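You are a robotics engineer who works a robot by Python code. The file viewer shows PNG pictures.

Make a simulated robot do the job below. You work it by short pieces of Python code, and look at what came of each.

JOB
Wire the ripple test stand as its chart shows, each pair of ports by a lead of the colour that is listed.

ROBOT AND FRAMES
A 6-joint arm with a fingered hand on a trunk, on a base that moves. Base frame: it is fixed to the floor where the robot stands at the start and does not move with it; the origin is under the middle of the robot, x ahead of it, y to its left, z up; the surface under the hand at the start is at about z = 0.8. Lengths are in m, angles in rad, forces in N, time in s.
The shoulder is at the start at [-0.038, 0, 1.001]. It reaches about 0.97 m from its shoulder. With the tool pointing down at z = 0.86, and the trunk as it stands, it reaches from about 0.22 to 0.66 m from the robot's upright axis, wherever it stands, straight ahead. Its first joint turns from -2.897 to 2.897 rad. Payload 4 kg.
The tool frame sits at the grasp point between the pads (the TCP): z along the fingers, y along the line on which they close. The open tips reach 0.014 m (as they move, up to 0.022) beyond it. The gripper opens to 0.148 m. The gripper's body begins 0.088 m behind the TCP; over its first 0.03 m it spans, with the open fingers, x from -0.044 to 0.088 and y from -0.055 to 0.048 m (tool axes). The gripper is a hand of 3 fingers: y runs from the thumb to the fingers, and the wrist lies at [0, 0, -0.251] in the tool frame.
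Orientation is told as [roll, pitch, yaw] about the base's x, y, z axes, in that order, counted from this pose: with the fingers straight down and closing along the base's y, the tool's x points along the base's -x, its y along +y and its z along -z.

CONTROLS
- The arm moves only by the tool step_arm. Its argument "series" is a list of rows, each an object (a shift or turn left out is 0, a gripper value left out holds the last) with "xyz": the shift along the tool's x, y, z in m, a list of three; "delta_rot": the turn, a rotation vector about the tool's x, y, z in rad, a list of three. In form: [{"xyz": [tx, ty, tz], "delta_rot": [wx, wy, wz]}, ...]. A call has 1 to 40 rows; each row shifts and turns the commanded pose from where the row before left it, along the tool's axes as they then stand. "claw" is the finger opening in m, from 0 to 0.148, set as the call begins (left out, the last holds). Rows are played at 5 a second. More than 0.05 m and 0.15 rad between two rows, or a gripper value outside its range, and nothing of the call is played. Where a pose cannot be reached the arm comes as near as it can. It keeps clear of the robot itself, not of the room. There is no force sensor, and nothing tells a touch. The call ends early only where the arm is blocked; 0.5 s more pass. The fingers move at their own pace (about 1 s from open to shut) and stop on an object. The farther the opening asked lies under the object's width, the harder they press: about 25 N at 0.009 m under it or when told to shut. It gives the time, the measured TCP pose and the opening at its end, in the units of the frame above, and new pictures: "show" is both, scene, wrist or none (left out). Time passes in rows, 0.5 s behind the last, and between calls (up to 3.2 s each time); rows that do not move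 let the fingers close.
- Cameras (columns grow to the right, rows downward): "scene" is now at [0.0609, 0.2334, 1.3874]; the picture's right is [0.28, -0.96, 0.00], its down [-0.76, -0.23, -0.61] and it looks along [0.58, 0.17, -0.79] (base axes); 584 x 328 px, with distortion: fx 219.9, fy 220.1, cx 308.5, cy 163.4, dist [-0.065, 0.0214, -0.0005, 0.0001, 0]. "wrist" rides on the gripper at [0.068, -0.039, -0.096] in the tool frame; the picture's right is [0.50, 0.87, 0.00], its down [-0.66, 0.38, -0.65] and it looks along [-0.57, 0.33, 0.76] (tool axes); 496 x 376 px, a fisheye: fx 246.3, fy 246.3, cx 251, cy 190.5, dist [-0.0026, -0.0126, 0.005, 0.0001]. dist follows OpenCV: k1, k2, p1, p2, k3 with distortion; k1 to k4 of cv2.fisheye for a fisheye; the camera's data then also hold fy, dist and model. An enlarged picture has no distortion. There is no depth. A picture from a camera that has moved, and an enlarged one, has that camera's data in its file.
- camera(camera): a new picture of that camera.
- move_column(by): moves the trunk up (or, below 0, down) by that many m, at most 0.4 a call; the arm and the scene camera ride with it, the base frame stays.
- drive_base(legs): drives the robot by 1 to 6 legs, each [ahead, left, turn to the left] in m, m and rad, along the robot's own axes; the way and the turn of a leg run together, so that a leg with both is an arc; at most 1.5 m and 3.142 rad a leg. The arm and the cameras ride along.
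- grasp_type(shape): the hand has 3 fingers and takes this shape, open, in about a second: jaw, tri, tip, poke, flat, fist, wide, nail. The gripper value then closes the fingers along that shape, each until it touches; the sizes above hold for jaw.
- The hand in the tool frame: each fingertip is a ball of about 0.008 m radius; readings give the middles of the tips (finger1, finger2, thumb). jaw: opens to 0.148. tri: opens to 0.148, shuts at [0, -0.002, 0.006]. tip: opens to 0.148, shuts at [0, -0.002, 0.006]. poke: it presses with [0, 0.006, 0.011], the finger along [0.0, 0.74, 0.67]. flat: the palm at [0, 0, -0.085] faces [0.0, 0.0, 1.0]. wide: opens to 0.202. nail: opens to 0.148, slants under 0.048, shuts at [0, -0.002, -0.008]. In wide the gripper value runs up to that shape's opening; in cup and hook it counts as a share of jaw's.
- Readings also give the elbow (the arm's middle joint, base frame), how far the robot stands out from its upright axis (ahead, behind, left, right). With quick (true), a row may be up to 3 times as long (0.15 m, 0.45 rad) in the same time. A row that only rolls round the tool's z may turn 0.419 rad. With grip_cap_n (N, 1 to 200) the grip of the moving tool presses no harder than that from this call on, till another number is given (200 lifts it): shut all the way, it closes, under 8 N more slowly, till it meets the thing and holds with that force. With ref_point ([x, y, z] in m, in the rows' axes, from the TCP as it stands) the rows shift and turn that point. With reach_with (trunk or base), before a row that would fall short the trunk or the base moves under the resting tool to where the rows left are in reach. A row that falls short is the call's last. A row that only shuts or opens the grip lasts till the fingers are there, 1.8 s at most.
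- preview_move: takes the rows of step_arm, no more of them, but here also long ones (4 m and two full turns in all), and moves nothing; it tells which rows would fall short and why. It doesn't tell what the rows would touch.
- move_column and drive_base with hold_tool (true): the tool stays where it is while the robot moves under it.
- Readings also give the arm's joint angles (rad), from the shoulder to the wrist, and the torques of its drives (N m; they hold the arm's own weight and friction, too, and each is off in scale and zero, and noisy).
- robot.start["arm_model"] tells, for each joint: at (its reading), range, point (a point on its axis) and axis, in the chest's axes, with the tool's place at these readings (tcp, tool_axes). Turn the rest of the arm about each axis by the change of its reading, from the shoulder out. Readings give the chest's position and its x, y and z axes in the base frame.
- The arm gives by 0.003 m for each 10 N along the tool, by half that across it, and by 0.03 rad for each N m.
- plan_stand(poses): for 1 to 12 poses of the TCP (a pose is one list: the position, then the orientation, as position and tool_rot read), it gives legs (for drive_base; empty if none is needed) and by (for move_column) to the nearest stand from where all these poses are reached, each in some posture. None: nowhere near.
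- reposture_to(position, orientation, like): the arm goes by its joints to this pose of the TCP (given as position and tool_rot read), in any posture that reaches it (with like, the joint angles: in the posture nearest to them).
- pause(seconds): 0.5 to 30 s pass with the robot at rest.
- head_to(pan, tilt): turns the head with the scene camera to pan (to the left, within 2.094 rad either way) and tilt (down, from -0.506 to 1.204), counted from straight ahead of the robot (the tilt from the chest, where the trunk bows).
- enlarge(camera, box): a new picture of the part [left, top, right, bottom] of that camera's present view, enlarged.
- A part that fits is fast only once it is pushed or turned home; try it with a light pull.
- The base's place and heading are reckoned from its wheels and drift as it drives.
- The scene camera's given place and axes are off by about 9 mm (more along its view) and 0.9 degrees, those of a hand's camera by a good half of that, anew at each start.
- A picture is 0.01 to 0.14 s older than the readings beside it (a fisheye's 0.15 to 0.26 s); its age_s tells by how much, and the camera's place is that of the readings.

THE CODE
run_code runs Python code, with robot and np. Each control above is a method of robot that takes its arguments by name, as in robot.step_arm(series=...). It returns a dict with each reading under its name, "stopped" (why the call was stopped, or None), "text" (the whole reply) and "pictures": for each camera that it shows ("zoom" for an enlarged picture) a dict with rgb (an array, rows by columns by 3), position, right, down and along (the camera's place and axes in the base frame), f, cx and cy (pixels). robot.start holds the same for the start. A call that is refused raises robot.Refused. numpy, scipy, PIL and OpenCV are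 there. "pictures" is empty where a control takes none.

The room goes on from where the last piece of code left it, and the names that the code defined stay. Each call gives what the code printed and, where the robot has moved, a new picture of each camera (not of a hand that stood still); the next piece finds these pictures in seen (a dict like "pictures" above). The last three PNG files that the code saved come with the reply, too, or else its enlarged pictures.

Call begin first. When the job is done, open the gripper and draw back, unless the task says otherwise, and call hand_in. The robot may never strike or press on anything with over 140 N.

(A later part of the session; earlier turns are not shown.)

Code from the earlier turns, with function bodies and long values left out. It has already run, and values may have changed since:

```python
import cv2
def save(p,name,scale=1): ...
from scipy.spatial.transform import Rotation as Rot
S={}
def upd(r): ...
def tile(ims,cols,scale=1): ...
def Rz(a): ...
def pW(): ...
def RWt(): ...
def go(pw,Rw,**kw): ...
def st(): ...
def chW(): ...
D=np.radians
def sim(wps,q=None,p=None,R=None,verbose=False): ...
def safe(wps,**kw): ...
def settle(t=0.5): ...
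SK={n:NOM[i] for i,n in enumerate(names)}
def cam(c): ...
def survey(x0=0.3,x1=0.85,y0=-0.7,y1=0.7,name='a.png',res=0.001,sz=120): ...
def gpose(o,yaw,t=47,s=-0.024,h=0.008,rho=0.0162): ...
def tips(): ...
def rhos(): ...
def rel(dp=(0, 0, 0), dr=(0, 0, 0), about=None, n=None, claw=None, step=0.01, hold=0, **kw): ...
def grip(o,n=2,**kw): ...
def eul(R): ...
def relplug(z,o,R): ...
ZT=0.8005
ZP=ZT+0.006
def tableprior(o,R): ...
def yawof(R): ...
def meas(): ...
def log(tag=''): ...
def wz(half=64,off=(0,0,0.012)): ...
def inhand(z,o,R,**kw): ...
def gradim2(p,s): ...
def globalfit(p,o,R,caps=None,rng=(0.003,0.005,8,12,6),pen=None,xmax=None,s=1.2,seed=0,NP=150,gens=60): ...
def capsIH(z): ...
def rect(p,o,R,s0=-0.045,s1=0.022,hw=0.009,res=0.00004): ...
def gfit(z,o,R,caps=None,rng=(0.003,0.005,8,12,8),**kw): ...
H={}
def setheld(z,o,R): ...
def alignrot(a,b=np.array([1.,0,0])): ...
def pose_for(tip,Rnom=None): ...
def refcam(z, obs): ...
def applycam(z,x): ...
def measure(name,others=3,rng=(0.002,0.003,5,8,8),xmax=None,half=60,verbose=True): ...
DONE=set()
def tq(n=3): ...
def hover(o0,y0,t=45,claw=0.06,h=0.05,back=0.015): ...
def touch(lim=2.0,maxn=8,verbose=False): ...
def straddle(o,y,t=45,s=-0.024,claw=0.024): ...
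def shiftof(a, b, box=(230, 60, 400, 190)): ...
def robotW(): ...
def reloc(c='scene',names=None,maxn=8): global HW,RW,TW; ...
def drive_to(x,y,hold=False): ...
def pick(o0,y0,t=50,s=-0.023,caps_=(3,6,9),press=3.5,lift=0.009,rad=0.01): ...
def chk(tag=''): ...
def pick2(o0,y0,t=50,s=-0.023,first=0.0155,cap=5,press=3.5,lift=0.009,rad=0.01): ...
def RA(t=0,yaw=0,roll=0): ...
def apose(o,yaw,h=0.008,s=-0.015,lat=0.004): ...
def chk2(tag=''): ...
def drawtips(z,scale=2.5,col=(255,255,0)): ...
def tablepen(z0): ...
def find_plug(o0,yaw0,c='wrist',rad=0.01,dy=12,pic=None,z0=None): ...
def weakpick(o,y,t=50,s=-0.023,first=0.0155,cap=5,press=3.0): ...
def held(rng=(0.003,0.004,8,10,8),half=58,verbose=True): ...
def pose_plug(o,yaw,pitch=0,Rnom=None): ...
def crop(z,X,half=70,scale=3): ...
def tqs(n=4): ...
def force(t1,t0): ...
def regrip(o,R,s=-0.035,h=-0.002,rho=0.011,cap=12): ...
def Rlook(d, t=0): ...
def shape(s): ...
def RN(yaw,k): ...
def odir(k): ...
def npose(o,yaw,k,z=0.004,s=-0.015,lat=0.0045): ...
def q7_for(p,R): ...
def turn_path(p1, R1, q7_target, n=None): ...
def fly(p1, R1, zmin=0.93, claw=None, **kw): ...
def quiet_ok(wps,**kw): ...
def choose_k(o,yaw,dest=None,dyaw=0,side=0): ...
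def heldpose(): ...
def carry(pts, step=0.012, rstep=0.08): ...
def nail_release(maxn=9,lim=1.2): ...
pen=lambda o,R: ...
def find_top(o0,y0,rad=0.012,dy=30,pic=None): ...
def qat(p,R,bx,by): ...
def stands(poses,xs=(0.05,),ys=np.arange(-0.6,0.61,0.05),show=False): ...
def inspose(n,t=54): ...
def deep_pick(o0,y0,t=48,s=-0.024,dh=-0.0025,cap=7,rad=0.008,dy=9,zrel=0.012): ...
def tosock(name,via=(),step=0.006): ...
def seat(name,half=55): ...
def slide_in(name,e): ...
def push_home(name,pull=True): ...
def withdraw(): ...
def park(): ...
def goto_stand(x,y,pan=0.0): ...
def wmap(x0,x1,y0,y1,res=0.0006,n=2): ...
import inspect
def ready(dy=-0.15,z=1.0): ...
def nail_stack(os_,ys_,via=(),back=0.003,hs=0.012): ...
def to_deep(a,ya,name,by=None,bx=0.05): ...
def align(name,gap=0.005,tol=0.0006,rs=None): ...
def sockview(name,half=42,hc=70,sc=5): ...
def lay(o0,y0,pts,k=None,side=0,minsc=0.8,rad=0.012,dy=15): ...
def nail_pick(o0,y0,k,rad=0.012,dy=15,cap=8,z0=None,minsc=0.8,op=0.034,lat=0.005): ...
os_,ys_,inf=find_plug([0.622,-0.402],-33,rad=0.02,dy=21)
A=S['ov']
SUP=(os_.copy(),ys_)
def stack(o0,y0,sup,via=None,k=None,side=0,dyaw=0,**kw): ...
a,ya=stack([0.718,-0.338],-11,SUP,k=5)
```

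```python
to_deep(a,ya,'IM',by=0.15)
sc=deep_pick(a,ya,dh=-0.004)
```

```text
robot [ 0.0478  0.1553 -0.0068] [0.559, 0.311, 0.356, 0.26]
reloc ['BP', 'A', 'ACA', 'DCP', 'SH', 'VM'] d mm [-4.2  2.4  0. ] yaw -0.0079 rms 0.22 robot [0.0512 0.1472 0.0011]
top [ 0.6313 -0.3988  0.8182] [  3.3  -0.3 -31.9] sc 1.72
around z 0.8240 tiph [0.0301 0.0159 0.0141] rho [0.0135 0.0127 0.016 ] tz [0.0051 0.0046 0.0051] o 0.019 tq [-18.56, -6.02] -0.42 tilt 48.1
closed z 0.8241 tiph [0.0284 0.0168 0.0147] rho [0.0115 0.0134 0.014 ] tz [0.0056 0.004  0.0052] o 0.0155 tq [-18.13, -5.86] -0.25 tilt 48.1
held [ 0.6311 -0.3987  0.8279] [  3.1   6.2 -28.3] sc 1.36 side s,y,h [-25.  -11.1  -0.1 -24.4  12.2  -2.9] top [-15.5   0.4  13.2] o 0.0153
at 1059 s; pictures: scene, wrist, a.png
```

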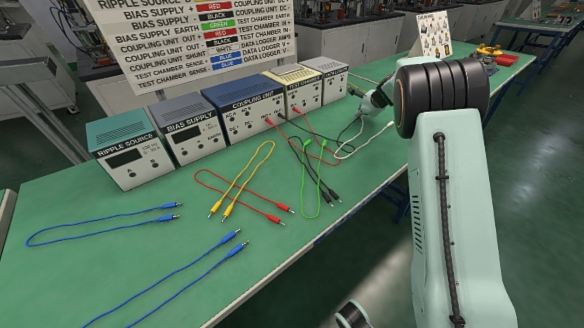

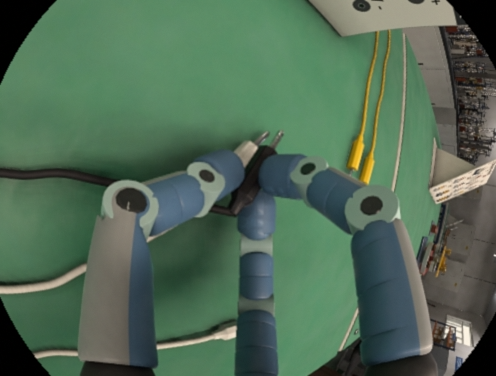

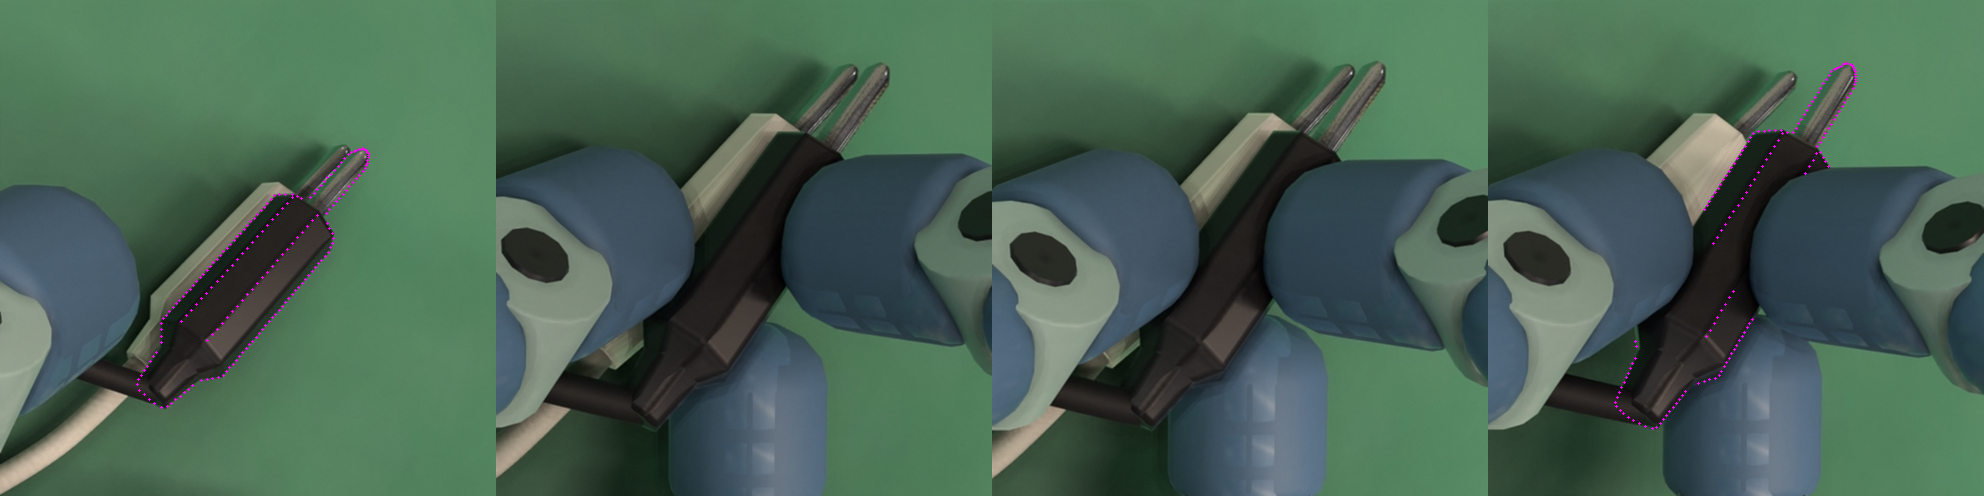

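```python
def align(name,gap=0.005,tol=0.0006,wf=0.6):
    rs=[]
    for i in range(7):
        e,R=measure(name,others=2 if i==0 else 1,verbose=False)
        c=S['z']['position'];r=np.linalg.norm(S['tip']-c);u=(S['tip']-c)/r
        rp=relplug(S['z'],S['op'],R);um=S['op']-0.025*R[:,0]-c;um/=np.linalg.norm(um);df=rp[1:,1].mean()/max(0.4,-(um@R[:,1]))
        rs.append(r-wf*np.clip(df,-0.005,0.005));tip=c+u*np.mean(rs);e=tip-SK[name]
        print('e',np.round(e*1000,1),'r %.1f df %.1f m %.1f'%(r*1000,df*1000,np.mean(rs)*1000),np.round(eul(R)[1:],1),end=' | ')
        ang=alignrot(R[:,0]);big=np.linalg.norm(ang)>D(3) and i<2
        if np.hypot(e[1],e[2])<tol and abs(e[0]+gap)<0.002 and not big and len(rs)>=3: break
        if i==6: break
        g=1.0 if np.hypot(e[1],e[2])>0.002 else 0.7
        rel(np.array([-gap-e[0],-g*e[1],-g*e[2]]) if not big else [0,-e[1],-e[2]],ang if big else (0,0,0),about=tip,step=0.003);settle()
    print();return e
tosock('IM',via=[(0.675,-0.40,0.845,-22),(0.72,-0.33,0.855,-8),(0.73,-0.25,0.852,0)])
e=align('IM');save(S['ov'],'a.png',0.8)
```

```text
held [ 0.6776 -0.4041  0.8438] [ -3.1  -0.6 -22. ] sc 1.48 side s,y,h [-27.7  -8.7   2.2 -27.   14.7   2. ] top [-18.1   1.2  16.6] o 0.0153
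held [ 0.7203 -0.3305  0.8552] [-4.   1.2 -8.3] sc 1.39 side s,y,h [-27.7  -8.8   2.  -27.   14.7   2. ] top [-18.3   1.   16.6] o 0.0153
held [ 0.7302 -0.2498  0.8513] [-3.3  5.4 -3.8] sc 1.24 side s,y,h [-26.8 -10.3   0.  -27.7  13.1  -0.3] top [-19.5   0.2  15.4] o 0.0153
held [ 0.7388 -0.2355  0.8453] [-1.6  1.5 -0.9] sc 1.18 side s,y,h [-26.4 -10.8  -0.3 -27.5  12.6  -1.3] top [-19.8   0.2  14.9] o 0.0153
e [-13.3   0.6   1.9] r 152.0 df 2.9 m 150.3 [-1.   0.7] | e [-3.9  1.2  1.1] r 150.6 df 6.3 m 148.9 [-6.4  5.3] | e [-3.5 -0.5 -1. ] r 150.6 df 4.0 m 148.7 [ 2.8 -2.3] | e [-6.6  1.1  0.8] r 152.4 df 6.3 m 148.9 [ 2.2 -1.4] | e [-4.7 -0.8 -0.7] r 150.9 df 4.2 m 148.8 [ 2.9 -2.4] | e [-5.4  0.   0.6] r 150.9 df 5.0 m 148.6 [ 2.  -1.5] | e [-5.   0.7 -0.6] r 150.7 df 4.1 m 148.6 [ 2.8 -2.3] |
at 1079 s; pictures: scene, wrist, a.png
```

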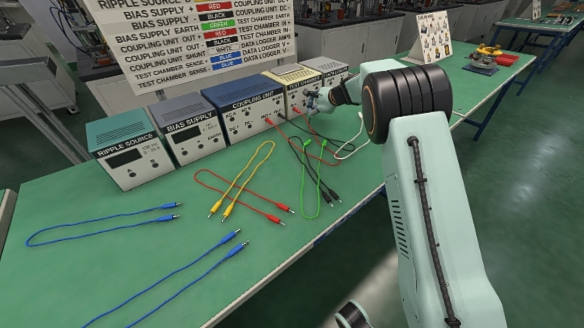

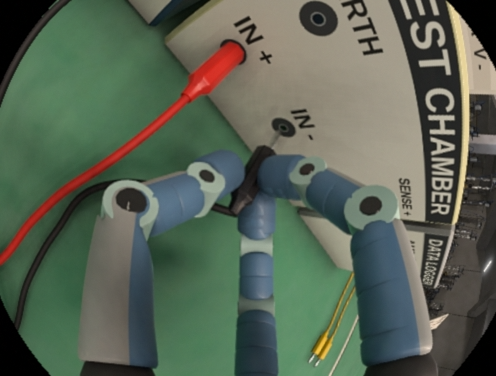

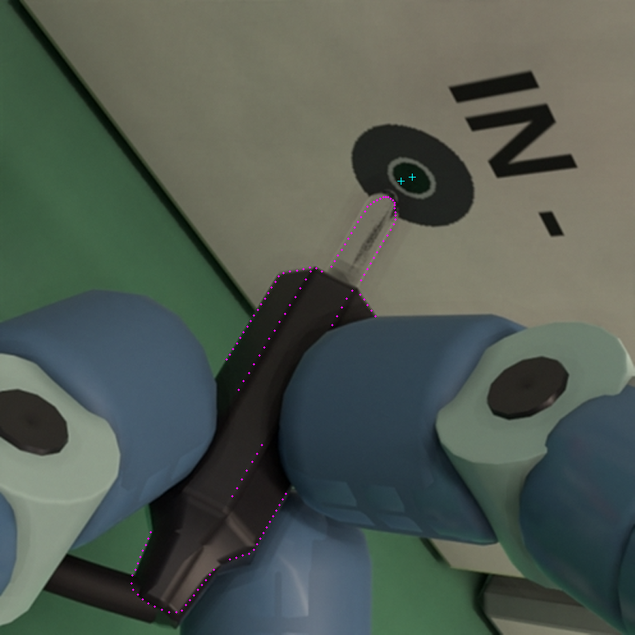

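```python
def slide_in(name,e,lim=3.4):
    t0=tqs(3);x0=meas()[0][0];S['ims']=[];d=e[0]
    for stp in (-e[0]+0.001,0.002,0.002,0.003,0.003,0.002,0.002):
        rel([stp,0,0],step=0.0015);F=force(tqs(2),t0);d=e[0]+meas()[0][0]-x0
        print('depth %.1f'%(d*1000),np.round(F,1),S['o'],end=' | ')
        if not S['ims']: S['ims'].append(cv2.resize(sockview(name),(496,496)))
        if F[0]>lim or d>0.0125: break
    print();return d
def insert(name,e):
    d=slide_in(name,e)
    if d>0.008: return push_home(name)
    rel([-0.001,0,0]);settle();save(tile(S['ims']+[cv2.resize(sockview(name),(496,496)),wz(60,(0,0,0.015))['rgb']],3),'a.png');print('NOT IN')
exec(inspect.getsource(push_home).replace("tile(S['ims'],5)","tile(S['ims'],len(S['ims']))"))
insert('IM',e)
```

```text
depth 1.0 [-1.7  0.7  0.5] 0.0153 | depth 2.2 [-0.8  0.4  0.4] 0.0153 | depth 3.6 [2.4 0.8 0. ] 0.015 | depth 6.2 [ 5.9 -0.4 -0.5] 0.0158 | 
NOT IN
at 1089 s; pictures: scene, wrist, a.png
```

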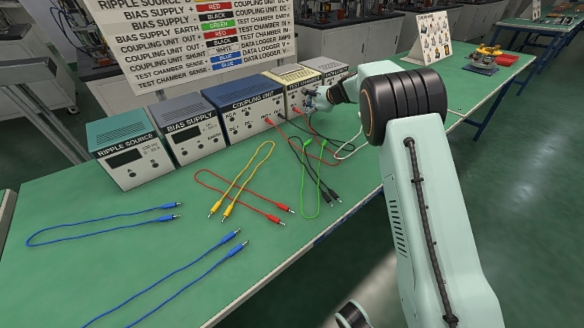

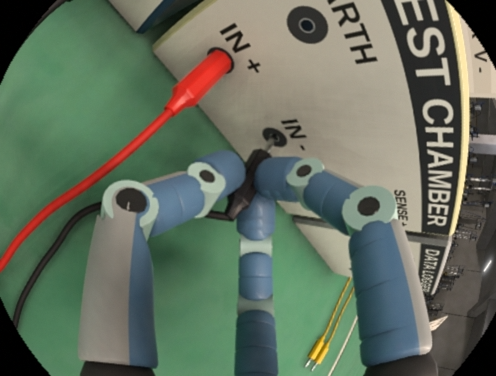

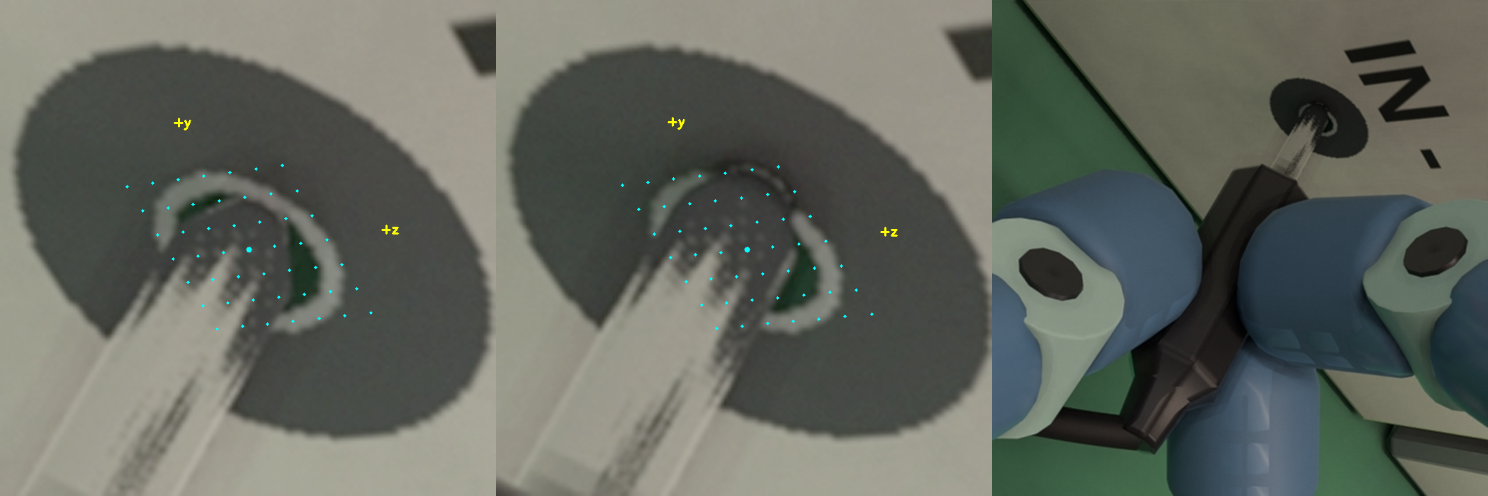

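```python
rel([-0.003,0,0],step=0.0015);settle();A=sockview('IM')
rel([0,-0.0016,-0.0007]);settle();B=sockview('IM')
e,R=measure('IM',others=1,rng=(0.003,0.004,8,10,10));print(np.round(relplug(S['z'],S['op'],S['Rp'])*1000,1))
save(np.hstack([A,B,cv2.resize(S['ov'],(700,700))]),'a.png',0.75)
```

```text
tip-sock mm [ 3.32 -2.59 -7.03] pitch,yaw [ 9.2 -3.1] sc 1.12 obs ['IM', 'TE'] dc [-0.9  0.1 -0.1] o 0.0145 H [ 3.5  3.1 28.9]
[[-19.7   0.   15.7]
 [-26.3  -9.8   2.2]
 [-26.3  13.3   1. ]]
at 1091 s; pictures: scene, wrist, a.png
```

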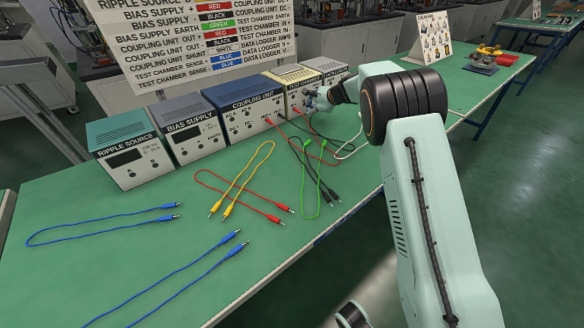

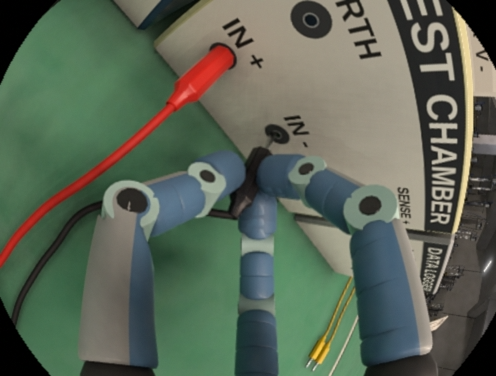

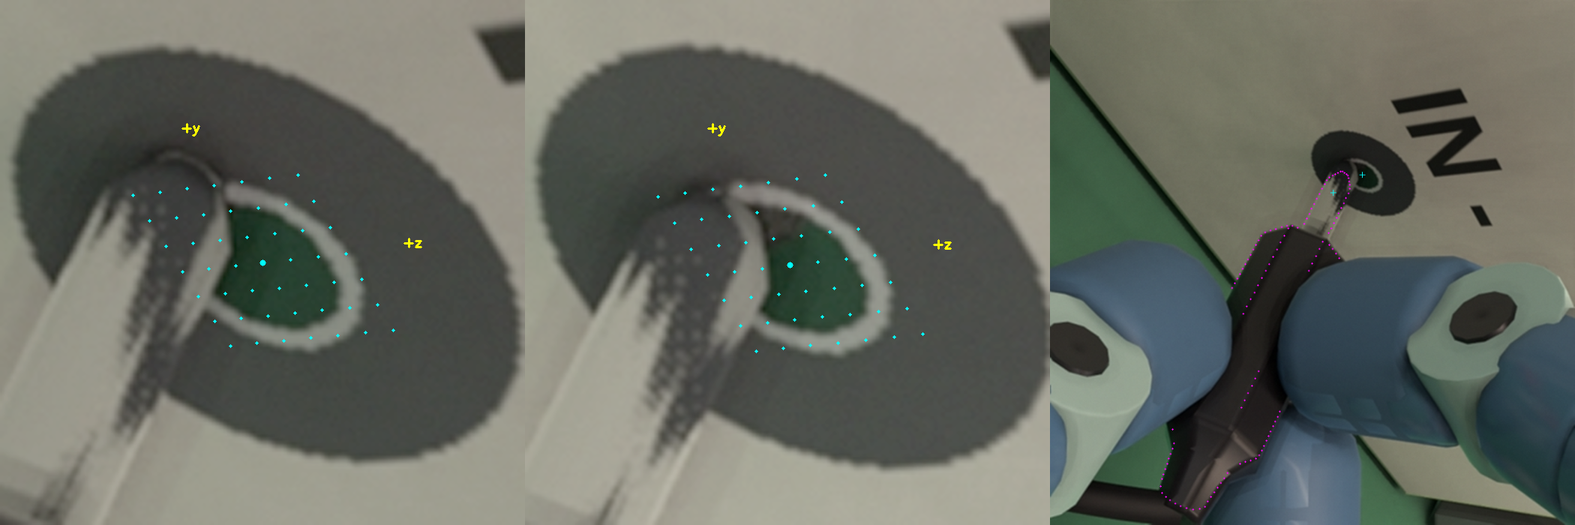

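```python
rel([-0.007,0,0.001],step=0.002);settle(1)
o,R,sc=held(rng=(0.004,0.005,10,14,14))
e=align('IM',gap=0.004,wf=1.2);A=S['ov'];log()
save(np.hstack([sockview('IM'),cv2.resize(A,(700,700))]),'a.png',0.75)
```

```text
held [ 0.7632 -0.2386  0.8437] [-5.2  5.4 -1.4] sc 1.14 side s,y,h [-25.6  -8.7   1.7 -25.6  14.1   2.2] top [-18.7  -0.3  15.7] o 0.0145
e [-6.4  0.8 -0.3] r 151.8 df 7.4 m 145.8 [3.4 1. ] | e [-6.7  0.7 -0.1] r 151.4 df 5.3 m 145.6 [ 2.6 -1.6] | e [-7.  -0.9 -1.8] r 150.7 df 2.3 m 146.4 [ 3.2 -1.8] | e [-5.5 -0.1  0.4] r 153.1 df 3.0 m 147.2 [ 4.7 -3.8] | 
 z 0.8542 tiph [0.0595 0.0465 0.045 ] rho [0.0093 0.012  0.014 ] tz [0.0048 0.0053 0.0052] o 0.0141 tq [-20.47, -7.04] 0.18 tilt 61.0
at 1097 s; pictures: scene, wrist, a.png
```

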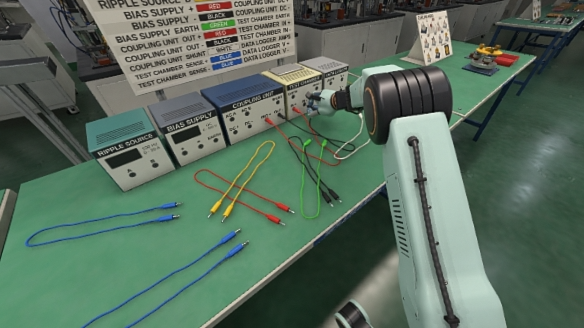

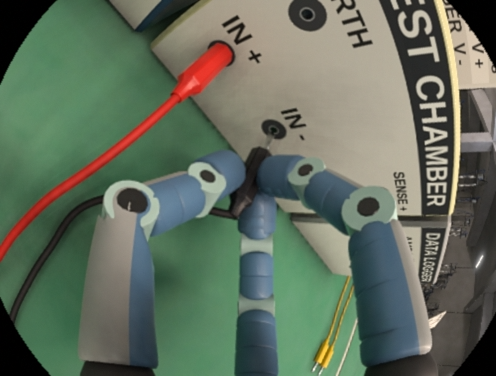

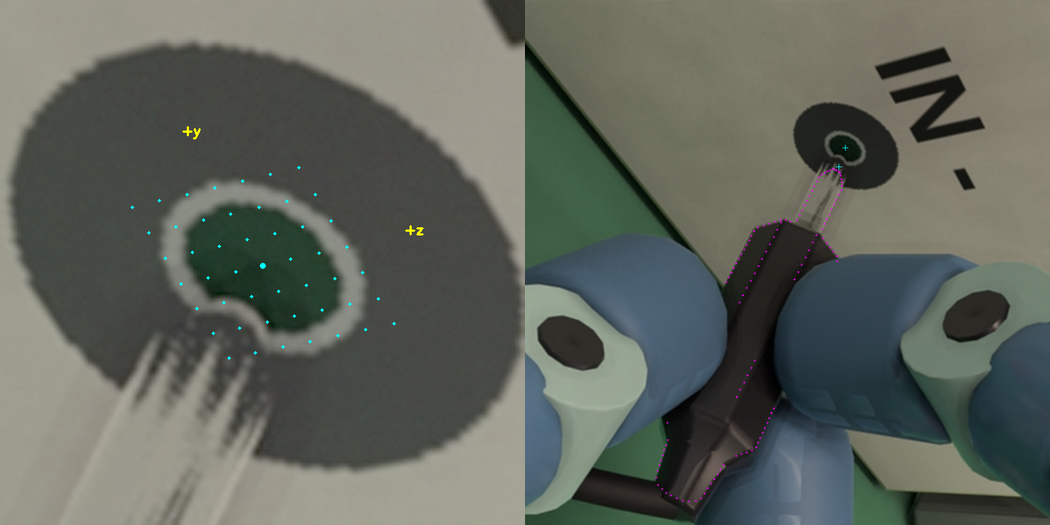

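```python
t0=tqs(3);x0=meas()[0][0];ims=[]
for dp in ([0.002,-0.0008,-0.0004],[0.0015,0,0],[0.001,0,0]):
    rel(dp,step=0.0015);F=force(tqs(2),t0);print(np.round(F,1),round((meas()[0][0]-x0)*1000,1),S['o']);ims.append(sockview('IM'))
    if F[0]>1.8: break
save(np.hstack(ims),'a.png',0.7)
```

```text
[-0.7  0.6  0.3] 2.9 0.0146
[-1.   0.8  0.2] 3.4 0.0146
[-0.8  0.5  0.3] 3.9 0.0146
at 1103 s; pictures: scene, wrist, a.png
```

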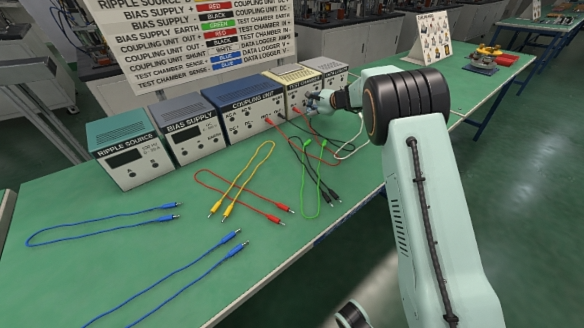

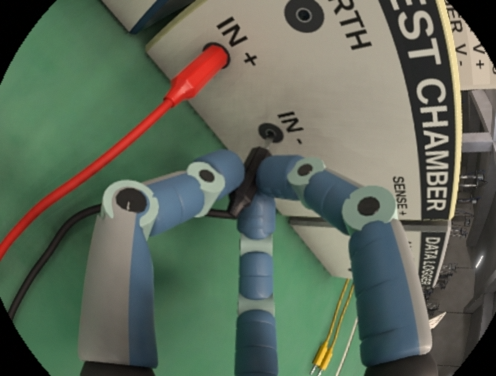

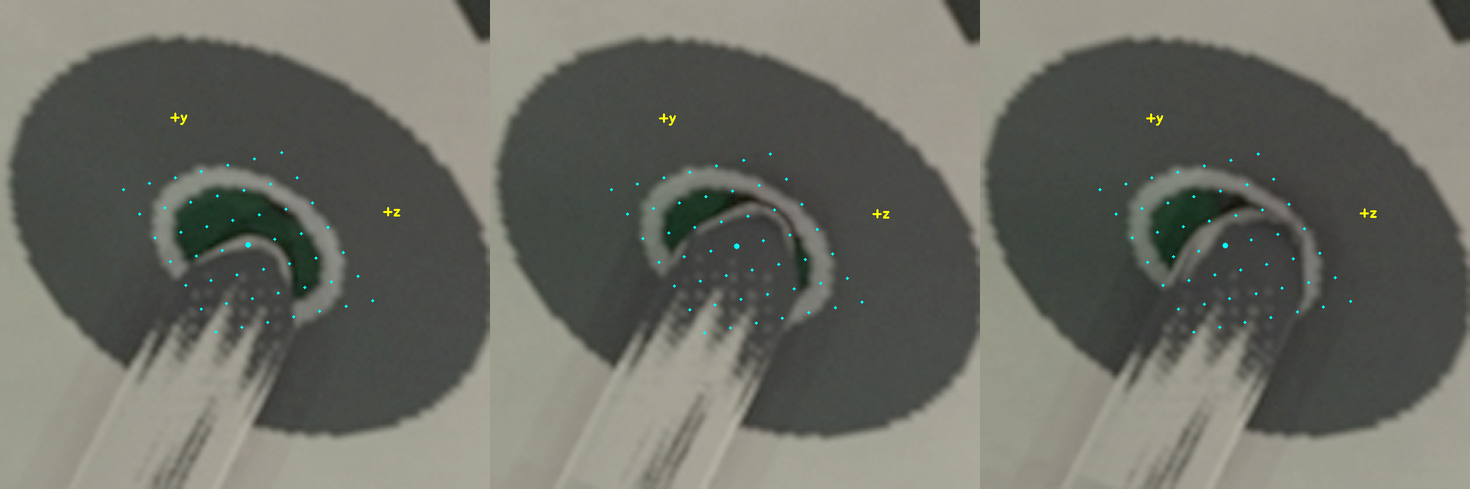

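```python
ims=[]
for dp in ([0.0005,-0.0002,-0.0014],[0.0015,-0.0003,-0.0004],[0.002,0,0]):
    rel(dp,step=0.0015);F=force(tqs(2),t0);print(np.round(F,1),round((meas()[0][0]-x0)*1000,1),S['o']);ims.append(sockview('IM'))
    if F[0]>1.8: break
save(np.hstack(ims),'a.png',0.7)
```

```text
[-0.8  0.3  0.4] 5.1 0.0132
[-1.6  0.7  0.7] 7.0 0.0137
[-0.9  0.4  0.9] 8.9 0.0138
at 1108 s; pictures: scene, wrist, a.png
```

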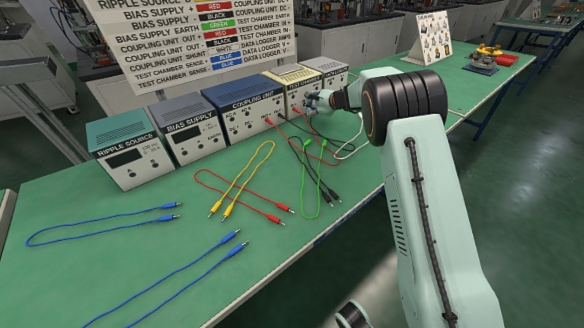

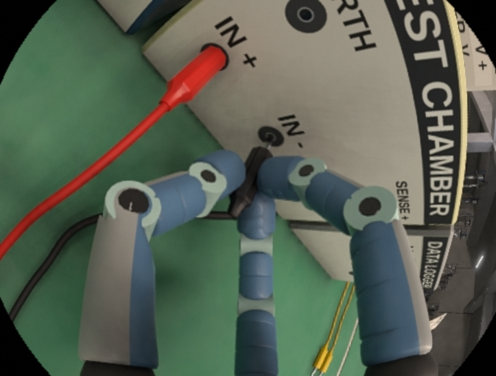

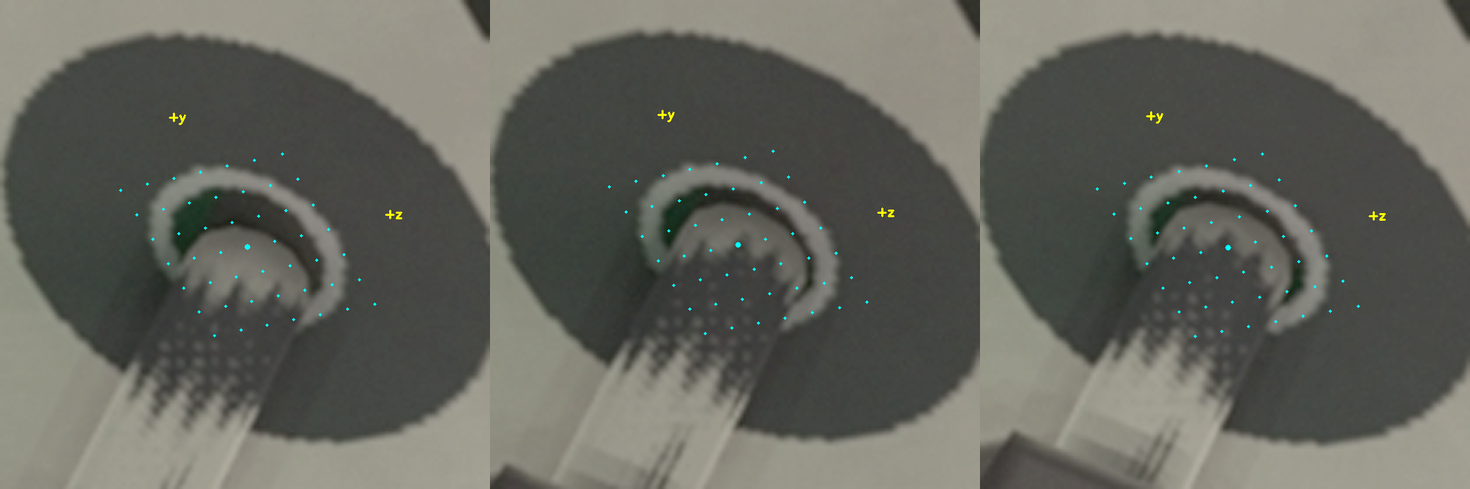

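```python
def slide_more(t0,x0,d0,lim=3.4,dmax=0.012):
    d=d0
    for i in range(7):
        rel([0.002,0,0],step=0.0015);F=force(tqs(2),t0);d=d0+meas()[0][0]-x0
        print('depth %.1f'%(d*1000),np.round(F,1),S['o'],end=' | ')
        if F[0]>lim or d>dmax: break
    print();return d
d=slide_more(t0,x0,-0.004);S['ims']=[wz(60,(0,0,0.015))['rgb']]
if d>0.008: push_home('IM')
else: save(S['ims'][0],'a.png')
```

```text
depth 5.3 [0.8 0.2 0.4] 0.0145 | depth 7.6 [2.1 0.1 0.7] 0.0148 | depth 9.5 [1.5 0.1 0.9] 0.015 | depth 10.9 [0.5 0.4 1.3] 0.015 | depth 13.0 [ 3.2 -0.3  0.8] 0.0146 | 
IM gap mm 6.0 lat [-0.3 -0.3] rpy [-0.2 -1.5  1.4] sc 1.43 disc True
regrip [-4.1  0.1 -1.1] 0.0068 [0.0094 0.0116 0.0105] [[-27.3, 0.6, 12.1], [-35.5, -9.6, 0.3], [-33.8, 10.1, -0.7]]
push [(1.2, 12.0), (1.2, 13.5), (2.9, 13.9), (6.7, 9.1), (6.9, 11.6)]
pull [(7.2, 3.2), (6.9, 1.5), (5.8, -1.3), (5.9, -4.6)]
IM gap mm -0.1 lat [-0.1 -0.3] rpy [ 2.2 -0.1  0.4] sc 1.32 disc True
at 1143 s; pictures: scene, wrist, a.png
```

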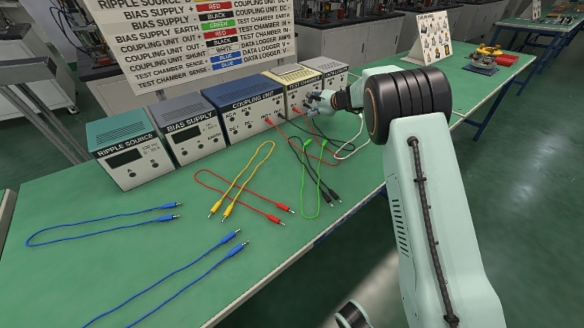

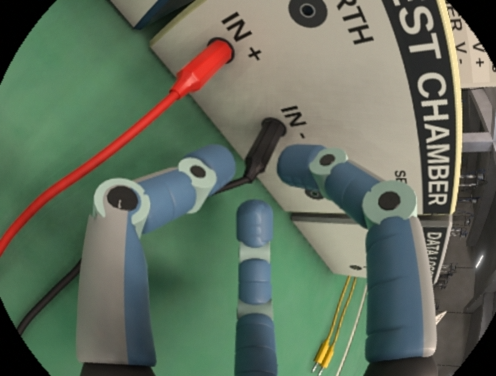

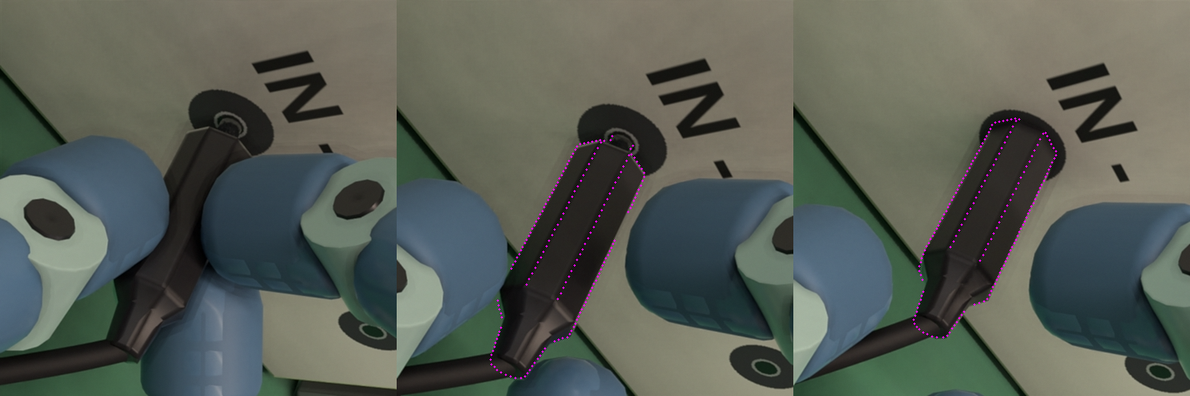

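```python
withdraw();park();upd(robot.head_to(pan=-0.35,tilt=0.78));settle();survey(0.33,0.84,-0.62,0.66,res=0.0009);print(DONE)
```

```text
{'IP', 'IM', 'OP', 'OM'}
at 1152 s; pictures: scene, wrist, a.png
```

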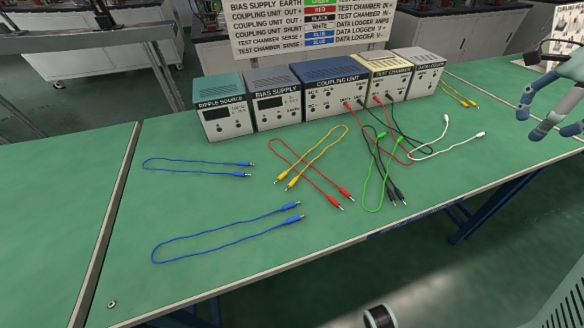

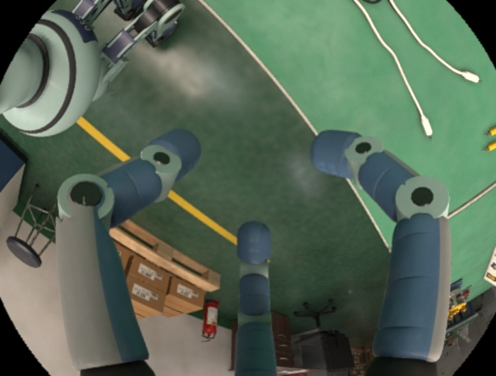

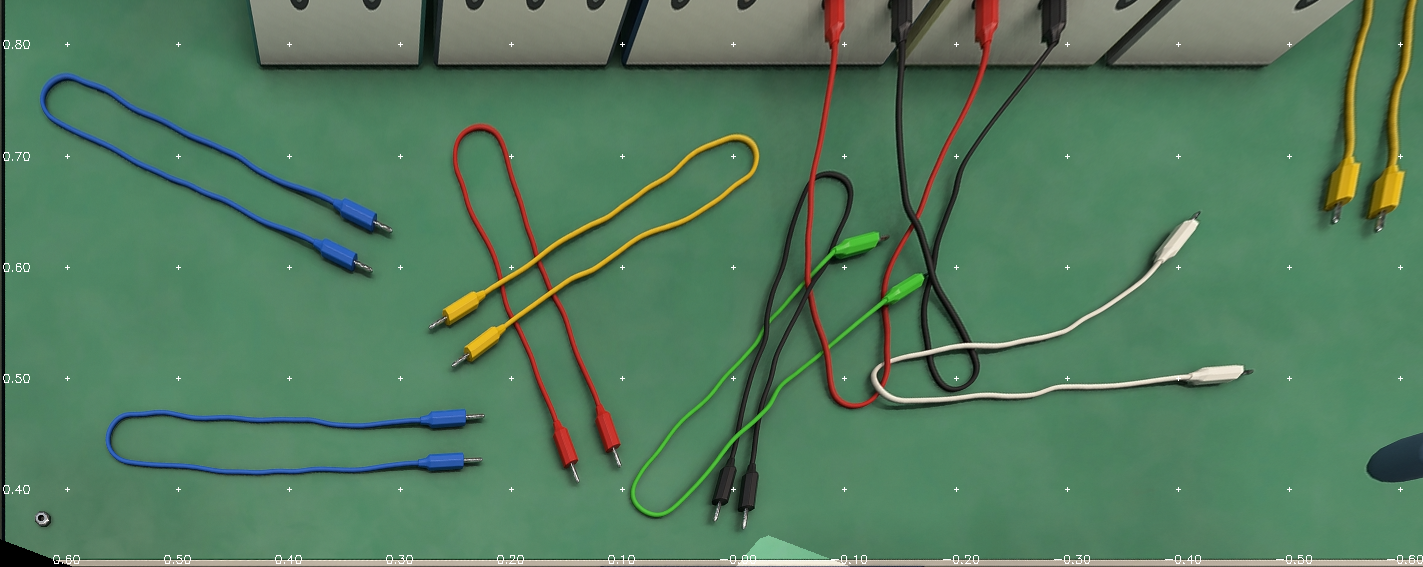

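```python
def look(o0,y0,k=5,rad=0.012,dy=15):
    if S['shape']!='nail':
        if pW()[2]<0.9: rel([0,0,0.9-pW()[2]],step=0.02)
        shape('nail')
    p,R=npose([o0[0],o0[1],ZP],y0,k,z=0.055);fly(p,R,claw=0.075,grip_cap_n=200)
    o,y,inf=find_plug(o0,y0,rad=rad,dy=dy);print('look',o,round(y,1),inf);return o,y
def lay(o0,y0,pts,k=None,side=0,minsc=0.8,rad=0.012,dy=15,step=0.014):
    if k is None: k=choose_k([o0[0],o0[1],ZP],y0,pts[-1][:2],pts[-1][3]-y0,side)
    print('k',k)
    o,y=nail_pick([o0[0],o0[1],ZP],y0,k,minsc=minsc,rad=rad,dy=dy);S['yawu']=y+360*round((y0-y)/360)
    carry([(o[0],o[1],0.025,S['yawu'])]+list(pts),step=step)
    o,y=nail_release();os_,ys_,inf=find_plug(o,y,rad=0.01,dy=21)
    if inf['sc']<0.9: os_,ys_,inf=find_plug(o,y,rad=0.025,dy=51)
    print('laid',os_,round(ys_,1),inf);save(tile([S['ovp'],S['pre'],S['ov']],3),'a.png',0.6)
    return os_,ys_
ready();goto_stand(0.06,-0.14,0.0)
c2=lay([0.425,0.244],-88,[(0.42,0.2,0.07,-88),(0.405,-0.13,0.06,-90),(0.405,-0.175,0.02,-90),(0.405,-0.17,0.0055,-90)])
```

```text
robot [ 0.0583 -0.1443 -0.0059] [0.435, 0.311, 0.357, 0.26]
reloc ['ACB', 'SH', 'BE', 'BP', 'SP', 'A', 'AMP', 'VM'] d mm [ 1.1 -7.1 -0. ] yaw -0.0034 rms 0.23 robot [ 0.0574 -0.1398 -0.0025]
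k 4
found [0.4247 0.2453 0.8065] -86.9 {'sc': np.float64(1.68), 'dz': np.float64(-0.8), 'pitch': np.float64(0.4)}
touch z -0.0014 o 0.0126 gap 0.0230 [0.0094 0.0097 0.0169]
carried [ 0.4048 -0.1698  0.8132] o 0.0125 gap 0.0232
set down [ 0.4041 -0.1693  0.8051] -89.8
laid [ 0.4061 -0.1627  0.8065] -66.2 {'sc': np.float64(1.69), 'dz': np.float64(-0.4), 'pitch': np.float64(0.0)}
at 1199 s; pictures: scene, wrist, a.png
```

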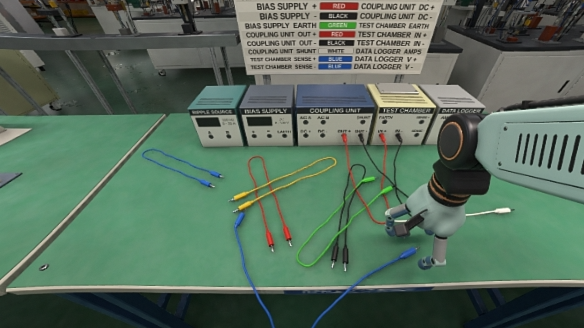

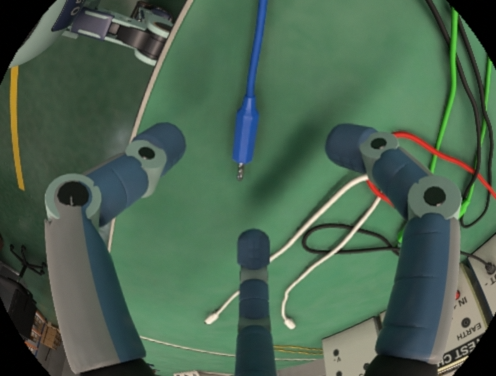

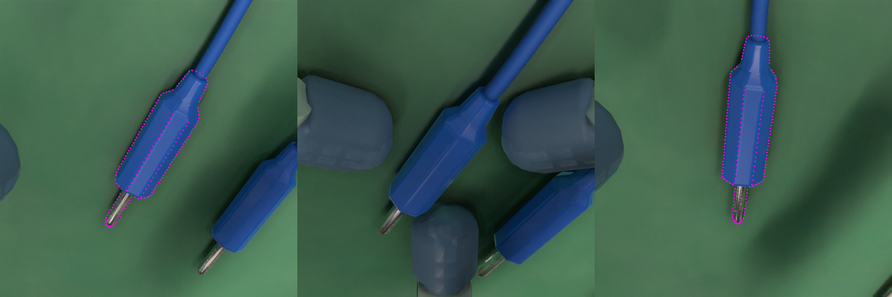

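```python
settle(1);survey(0.25,0.70,-0.3,0.4,res=0.0008)
```

```text
at 1200 s; pictures: scene, wrist, a.png
```

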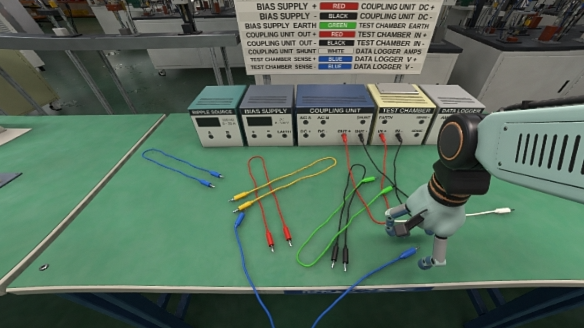

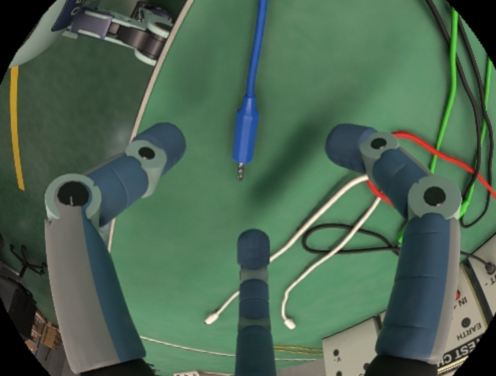

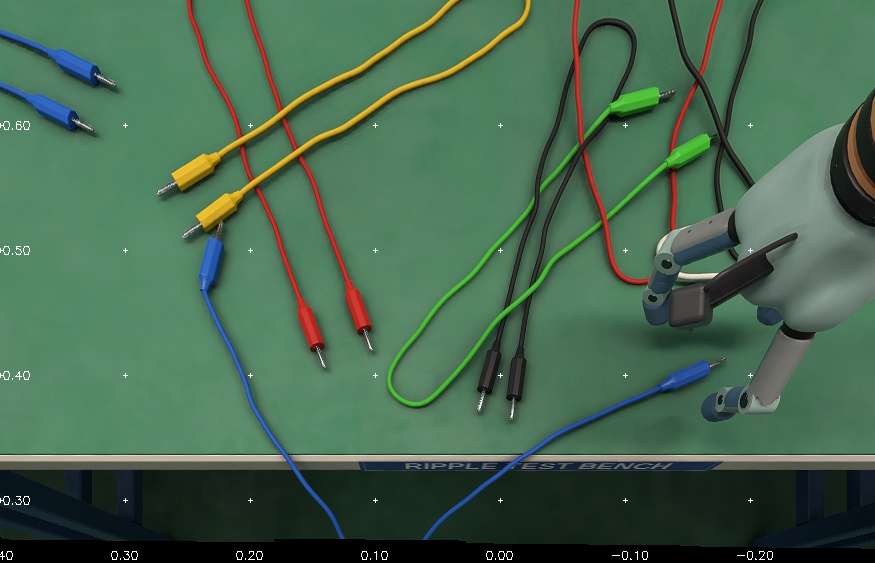

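```python
c1=lay([0.506,0.226],-13,[(0.56,0.17,0.06,-5),(0.615,0.05,0.04,-5),(0.615,0.035,0.0055,-5)],side=1)
SUP=look([0.635,-0.408],-36);survey(0.25,0.80,-0.6,0.35,res=0.0008)
```

```text
k 5
found [0.5058 0.2271 0.8065] -14.7 {'sc': np.float64(1.64), 'dz': np.float64(-0.5), 'pitch': np.float64(0.4)}
touch z -0.0016 o 0.0156 gap 0.0219 [0.0145 0.0122 0.015 ]
carried [0.6128 0.0349 0.8122] o 0.0152 gap 0.0230
set down [0.6132 0.0343 0.8065] -5.0
laid [0.6101 0.0292 0.8065] -10.3 {'sc': np.float64(1.6), 'dz': np.float64(-0.2), 'pitch': np.float64(0.1)}
look [ 0.6343 -0.4074  0.8065] -38.7 {'sc': np.float64(1.88), 'dz': np.float64(0.2), 'pitch': np.float64(0.2)}
at 1240 s; pictures: scene, wrist, a.png
```

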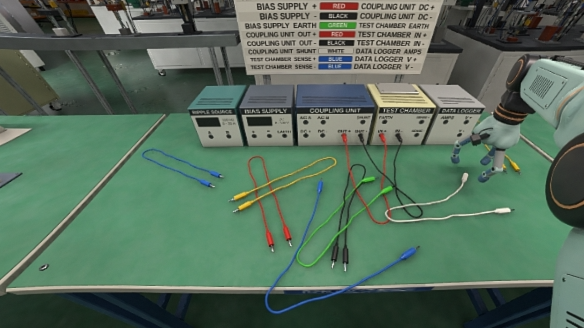

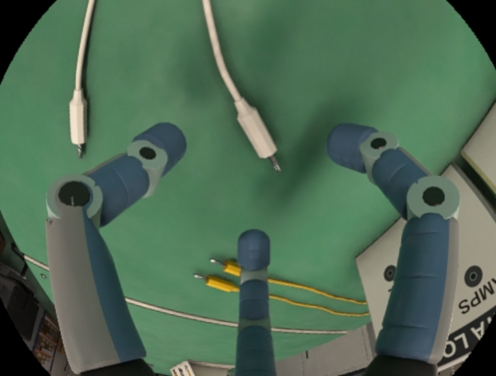

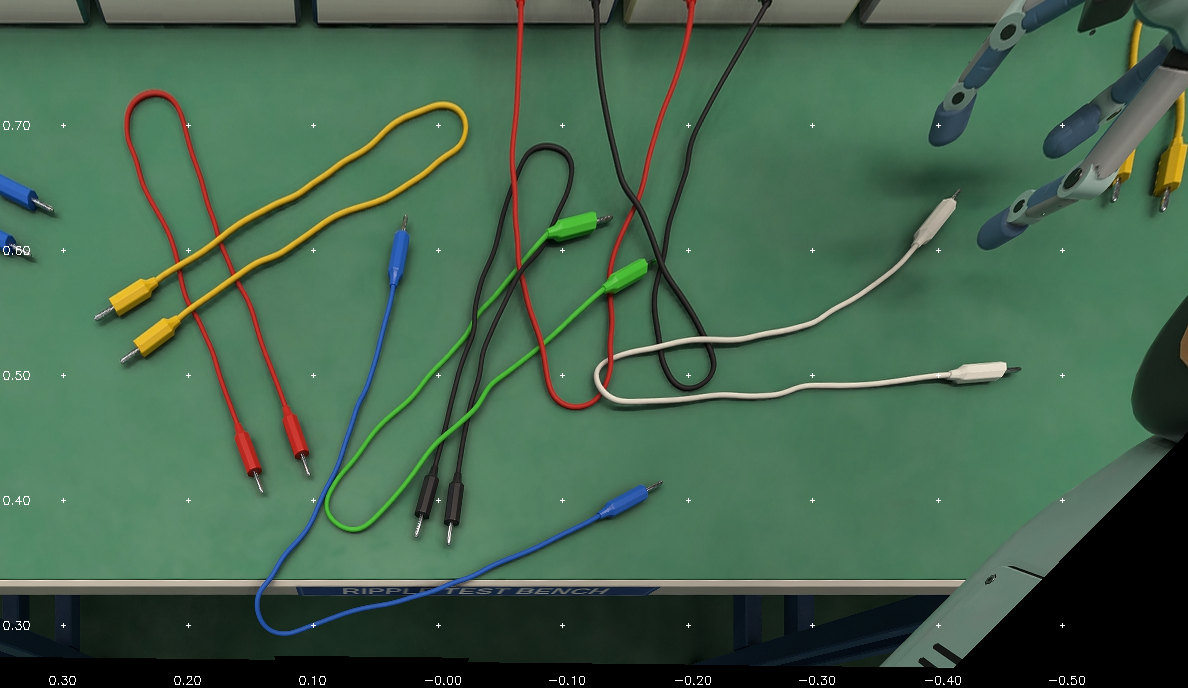

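```python
via=[(0.37,-0.06,0.16,-66),(0.35,0.03,0.30,-60),(0.36,0.02,0.375,-60),(0.40,-0.16,0.385,-55),(0.43,-0.33,0.34,-50),(0.52,-0.44,0.2,-45),(0.60,-0.43,0.07,-40)]
k=choose_k([0.406,-0.163,ZP],-66,SUP[0][:2],27,1);print(k)
p,R=npose([0.406,-0.163,ZP],-66,k);q,e=q7_for(p,R)
ok,Q=sim([npose([x,y,ZP],yw,k,z=z+0.004) for x,y,z,yw in via],q=q,p=p,R=R,verbose=True)
if ok:
    o,y=nail_pick([0.406,-0.163,ZP],-66,k);S['yawu']=y
    carry([(o[0],o[1],0.025,y)]+via[:3],step=0.016);A=cam('scene')['rgb']
    carry(via[3:5],step=0.016);B=cam('scene')['rgb']
    carry(via[5:],step=0.016);save(np.hstack([A,B]),'b.png')
```

```text
5
sim ok False res 0.0 margins [ 2.0484  1.0974  0.3773  2.6649 -0.0485  1.7213] jump 0.1 qend [ 0.5413  0.4719  0.      1.0364  0.126   1.4242 -0.3746]
at 1240 s; pictures: none, as the robot has not moved
```

```python
ready();print(chW());r=upd(robot.move_column(by=0.2));print(r['text'][:300]);settle();print(chW());st()
p,R=npose([0.406,-0.163,ZP],-66,k);q,e=q7_for(p,R)
ok,Q=sim([npose([x,y,ZP],yw,k,z=z+0.004) for x,y,z,yw in via]+[npose(SUP[0],SUP[1],k,z=0.016)],q=q,p=p,R=R,verbose=True)
```

```text
(array([ 0.0118, -0.1407,  0.881 ]), array([[ 0.9704,  0.0025,  0.2415],
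       [-0.0024,  1.    , -0.0006],
       [-0.2415,  0.    ,  0.9704]]))
clock: 1246.8
position: [0.4929, -0.0882, 1.1994]
tool_rot: [-0.003, -0.004, -2.06]
opening: 0.0581
shape: nail
fingertips: [[0.0333, 0.0193, -0.0013], [-0.0326, 0.019, -0.0022], [-0.0002, -0.037, -0.0015]]
joint angles: [0.428, -0.058, 0.0, 1.574, 0.068, 1.477, 0.445]
joint torques: [0.68, -9.51, 0
(array([-0.0056, -0.1407,  1.0812]), array([[ 0.9861,  0.0025,  0.1663],
       [-0.0024,  1.    , -0.0004],
       [-0.1663, -0.    ,  0.9861]]))
W [ 0.4161 -0.291   1.1987] q [ 0.428 -0.058  0.     1.574  0.068  1.477  0.443] o 0.0581 err [0.0021 0.0054]
sim ok True res 0.0 margins [2.2569 1.1649 0.2551 2.76   0.5804 1.8435] jump 0.07 qend [ 0.4141  0.8946  0.      1.1208  0.0809  0.9745 -0.3047]
at 1247 s; pictures: scene, wrist
```

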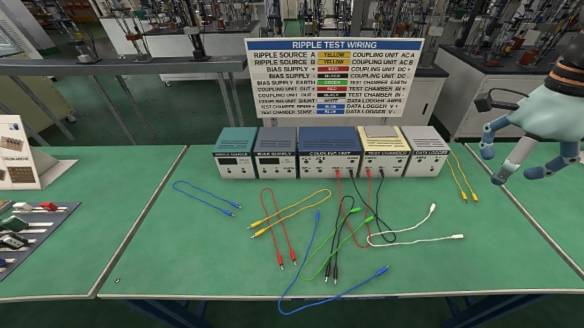

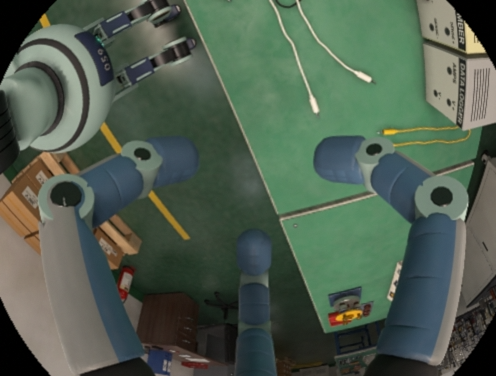

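```python
SUP=look(SUP[0],SUP[1])
o,y=nail_pick([0.406,-0.163,ZP],-66,k);S['yawu']=y
carry([(o[0],o[1],0.025,y)]+via[:3],step=0.016);A=cam('scene')['rgb']
carry(via[3:5],step=0.016);B=cam('scene')['rgb']
carry(via[5:],step=0.016);save(np.hstack([A,B]),'b.png')
```

```text
look [ 0.6344 -0.4059  0.8065] -38.8 {'sc': np.float64(1.87), 'dz': np.float64(-0.1), 'pitch': np.float64(0.4)}
found [ 0.4058 -0.1633  0.8065] -61.9 {'sc': np.float64(1.68), 'dz': np.float64(-0.1), 'pitch': np.float64(-0.1)}
touch z -0.0008 o 0.0152 gap 0.0232 [0.0163 0.0105 0.0146]
carried [0.3593 0.0192 1.1814] o 0.0151 gap 0.0225
carried [ 0.4267 -0.3284  1.1453] o 0.0151 gap 0.0225
carried [ 0.6011 -0.4299  0.8775] o 0.0153 gap 0.0221
at 1288 s; pictures: scene, wrist, b.png
```

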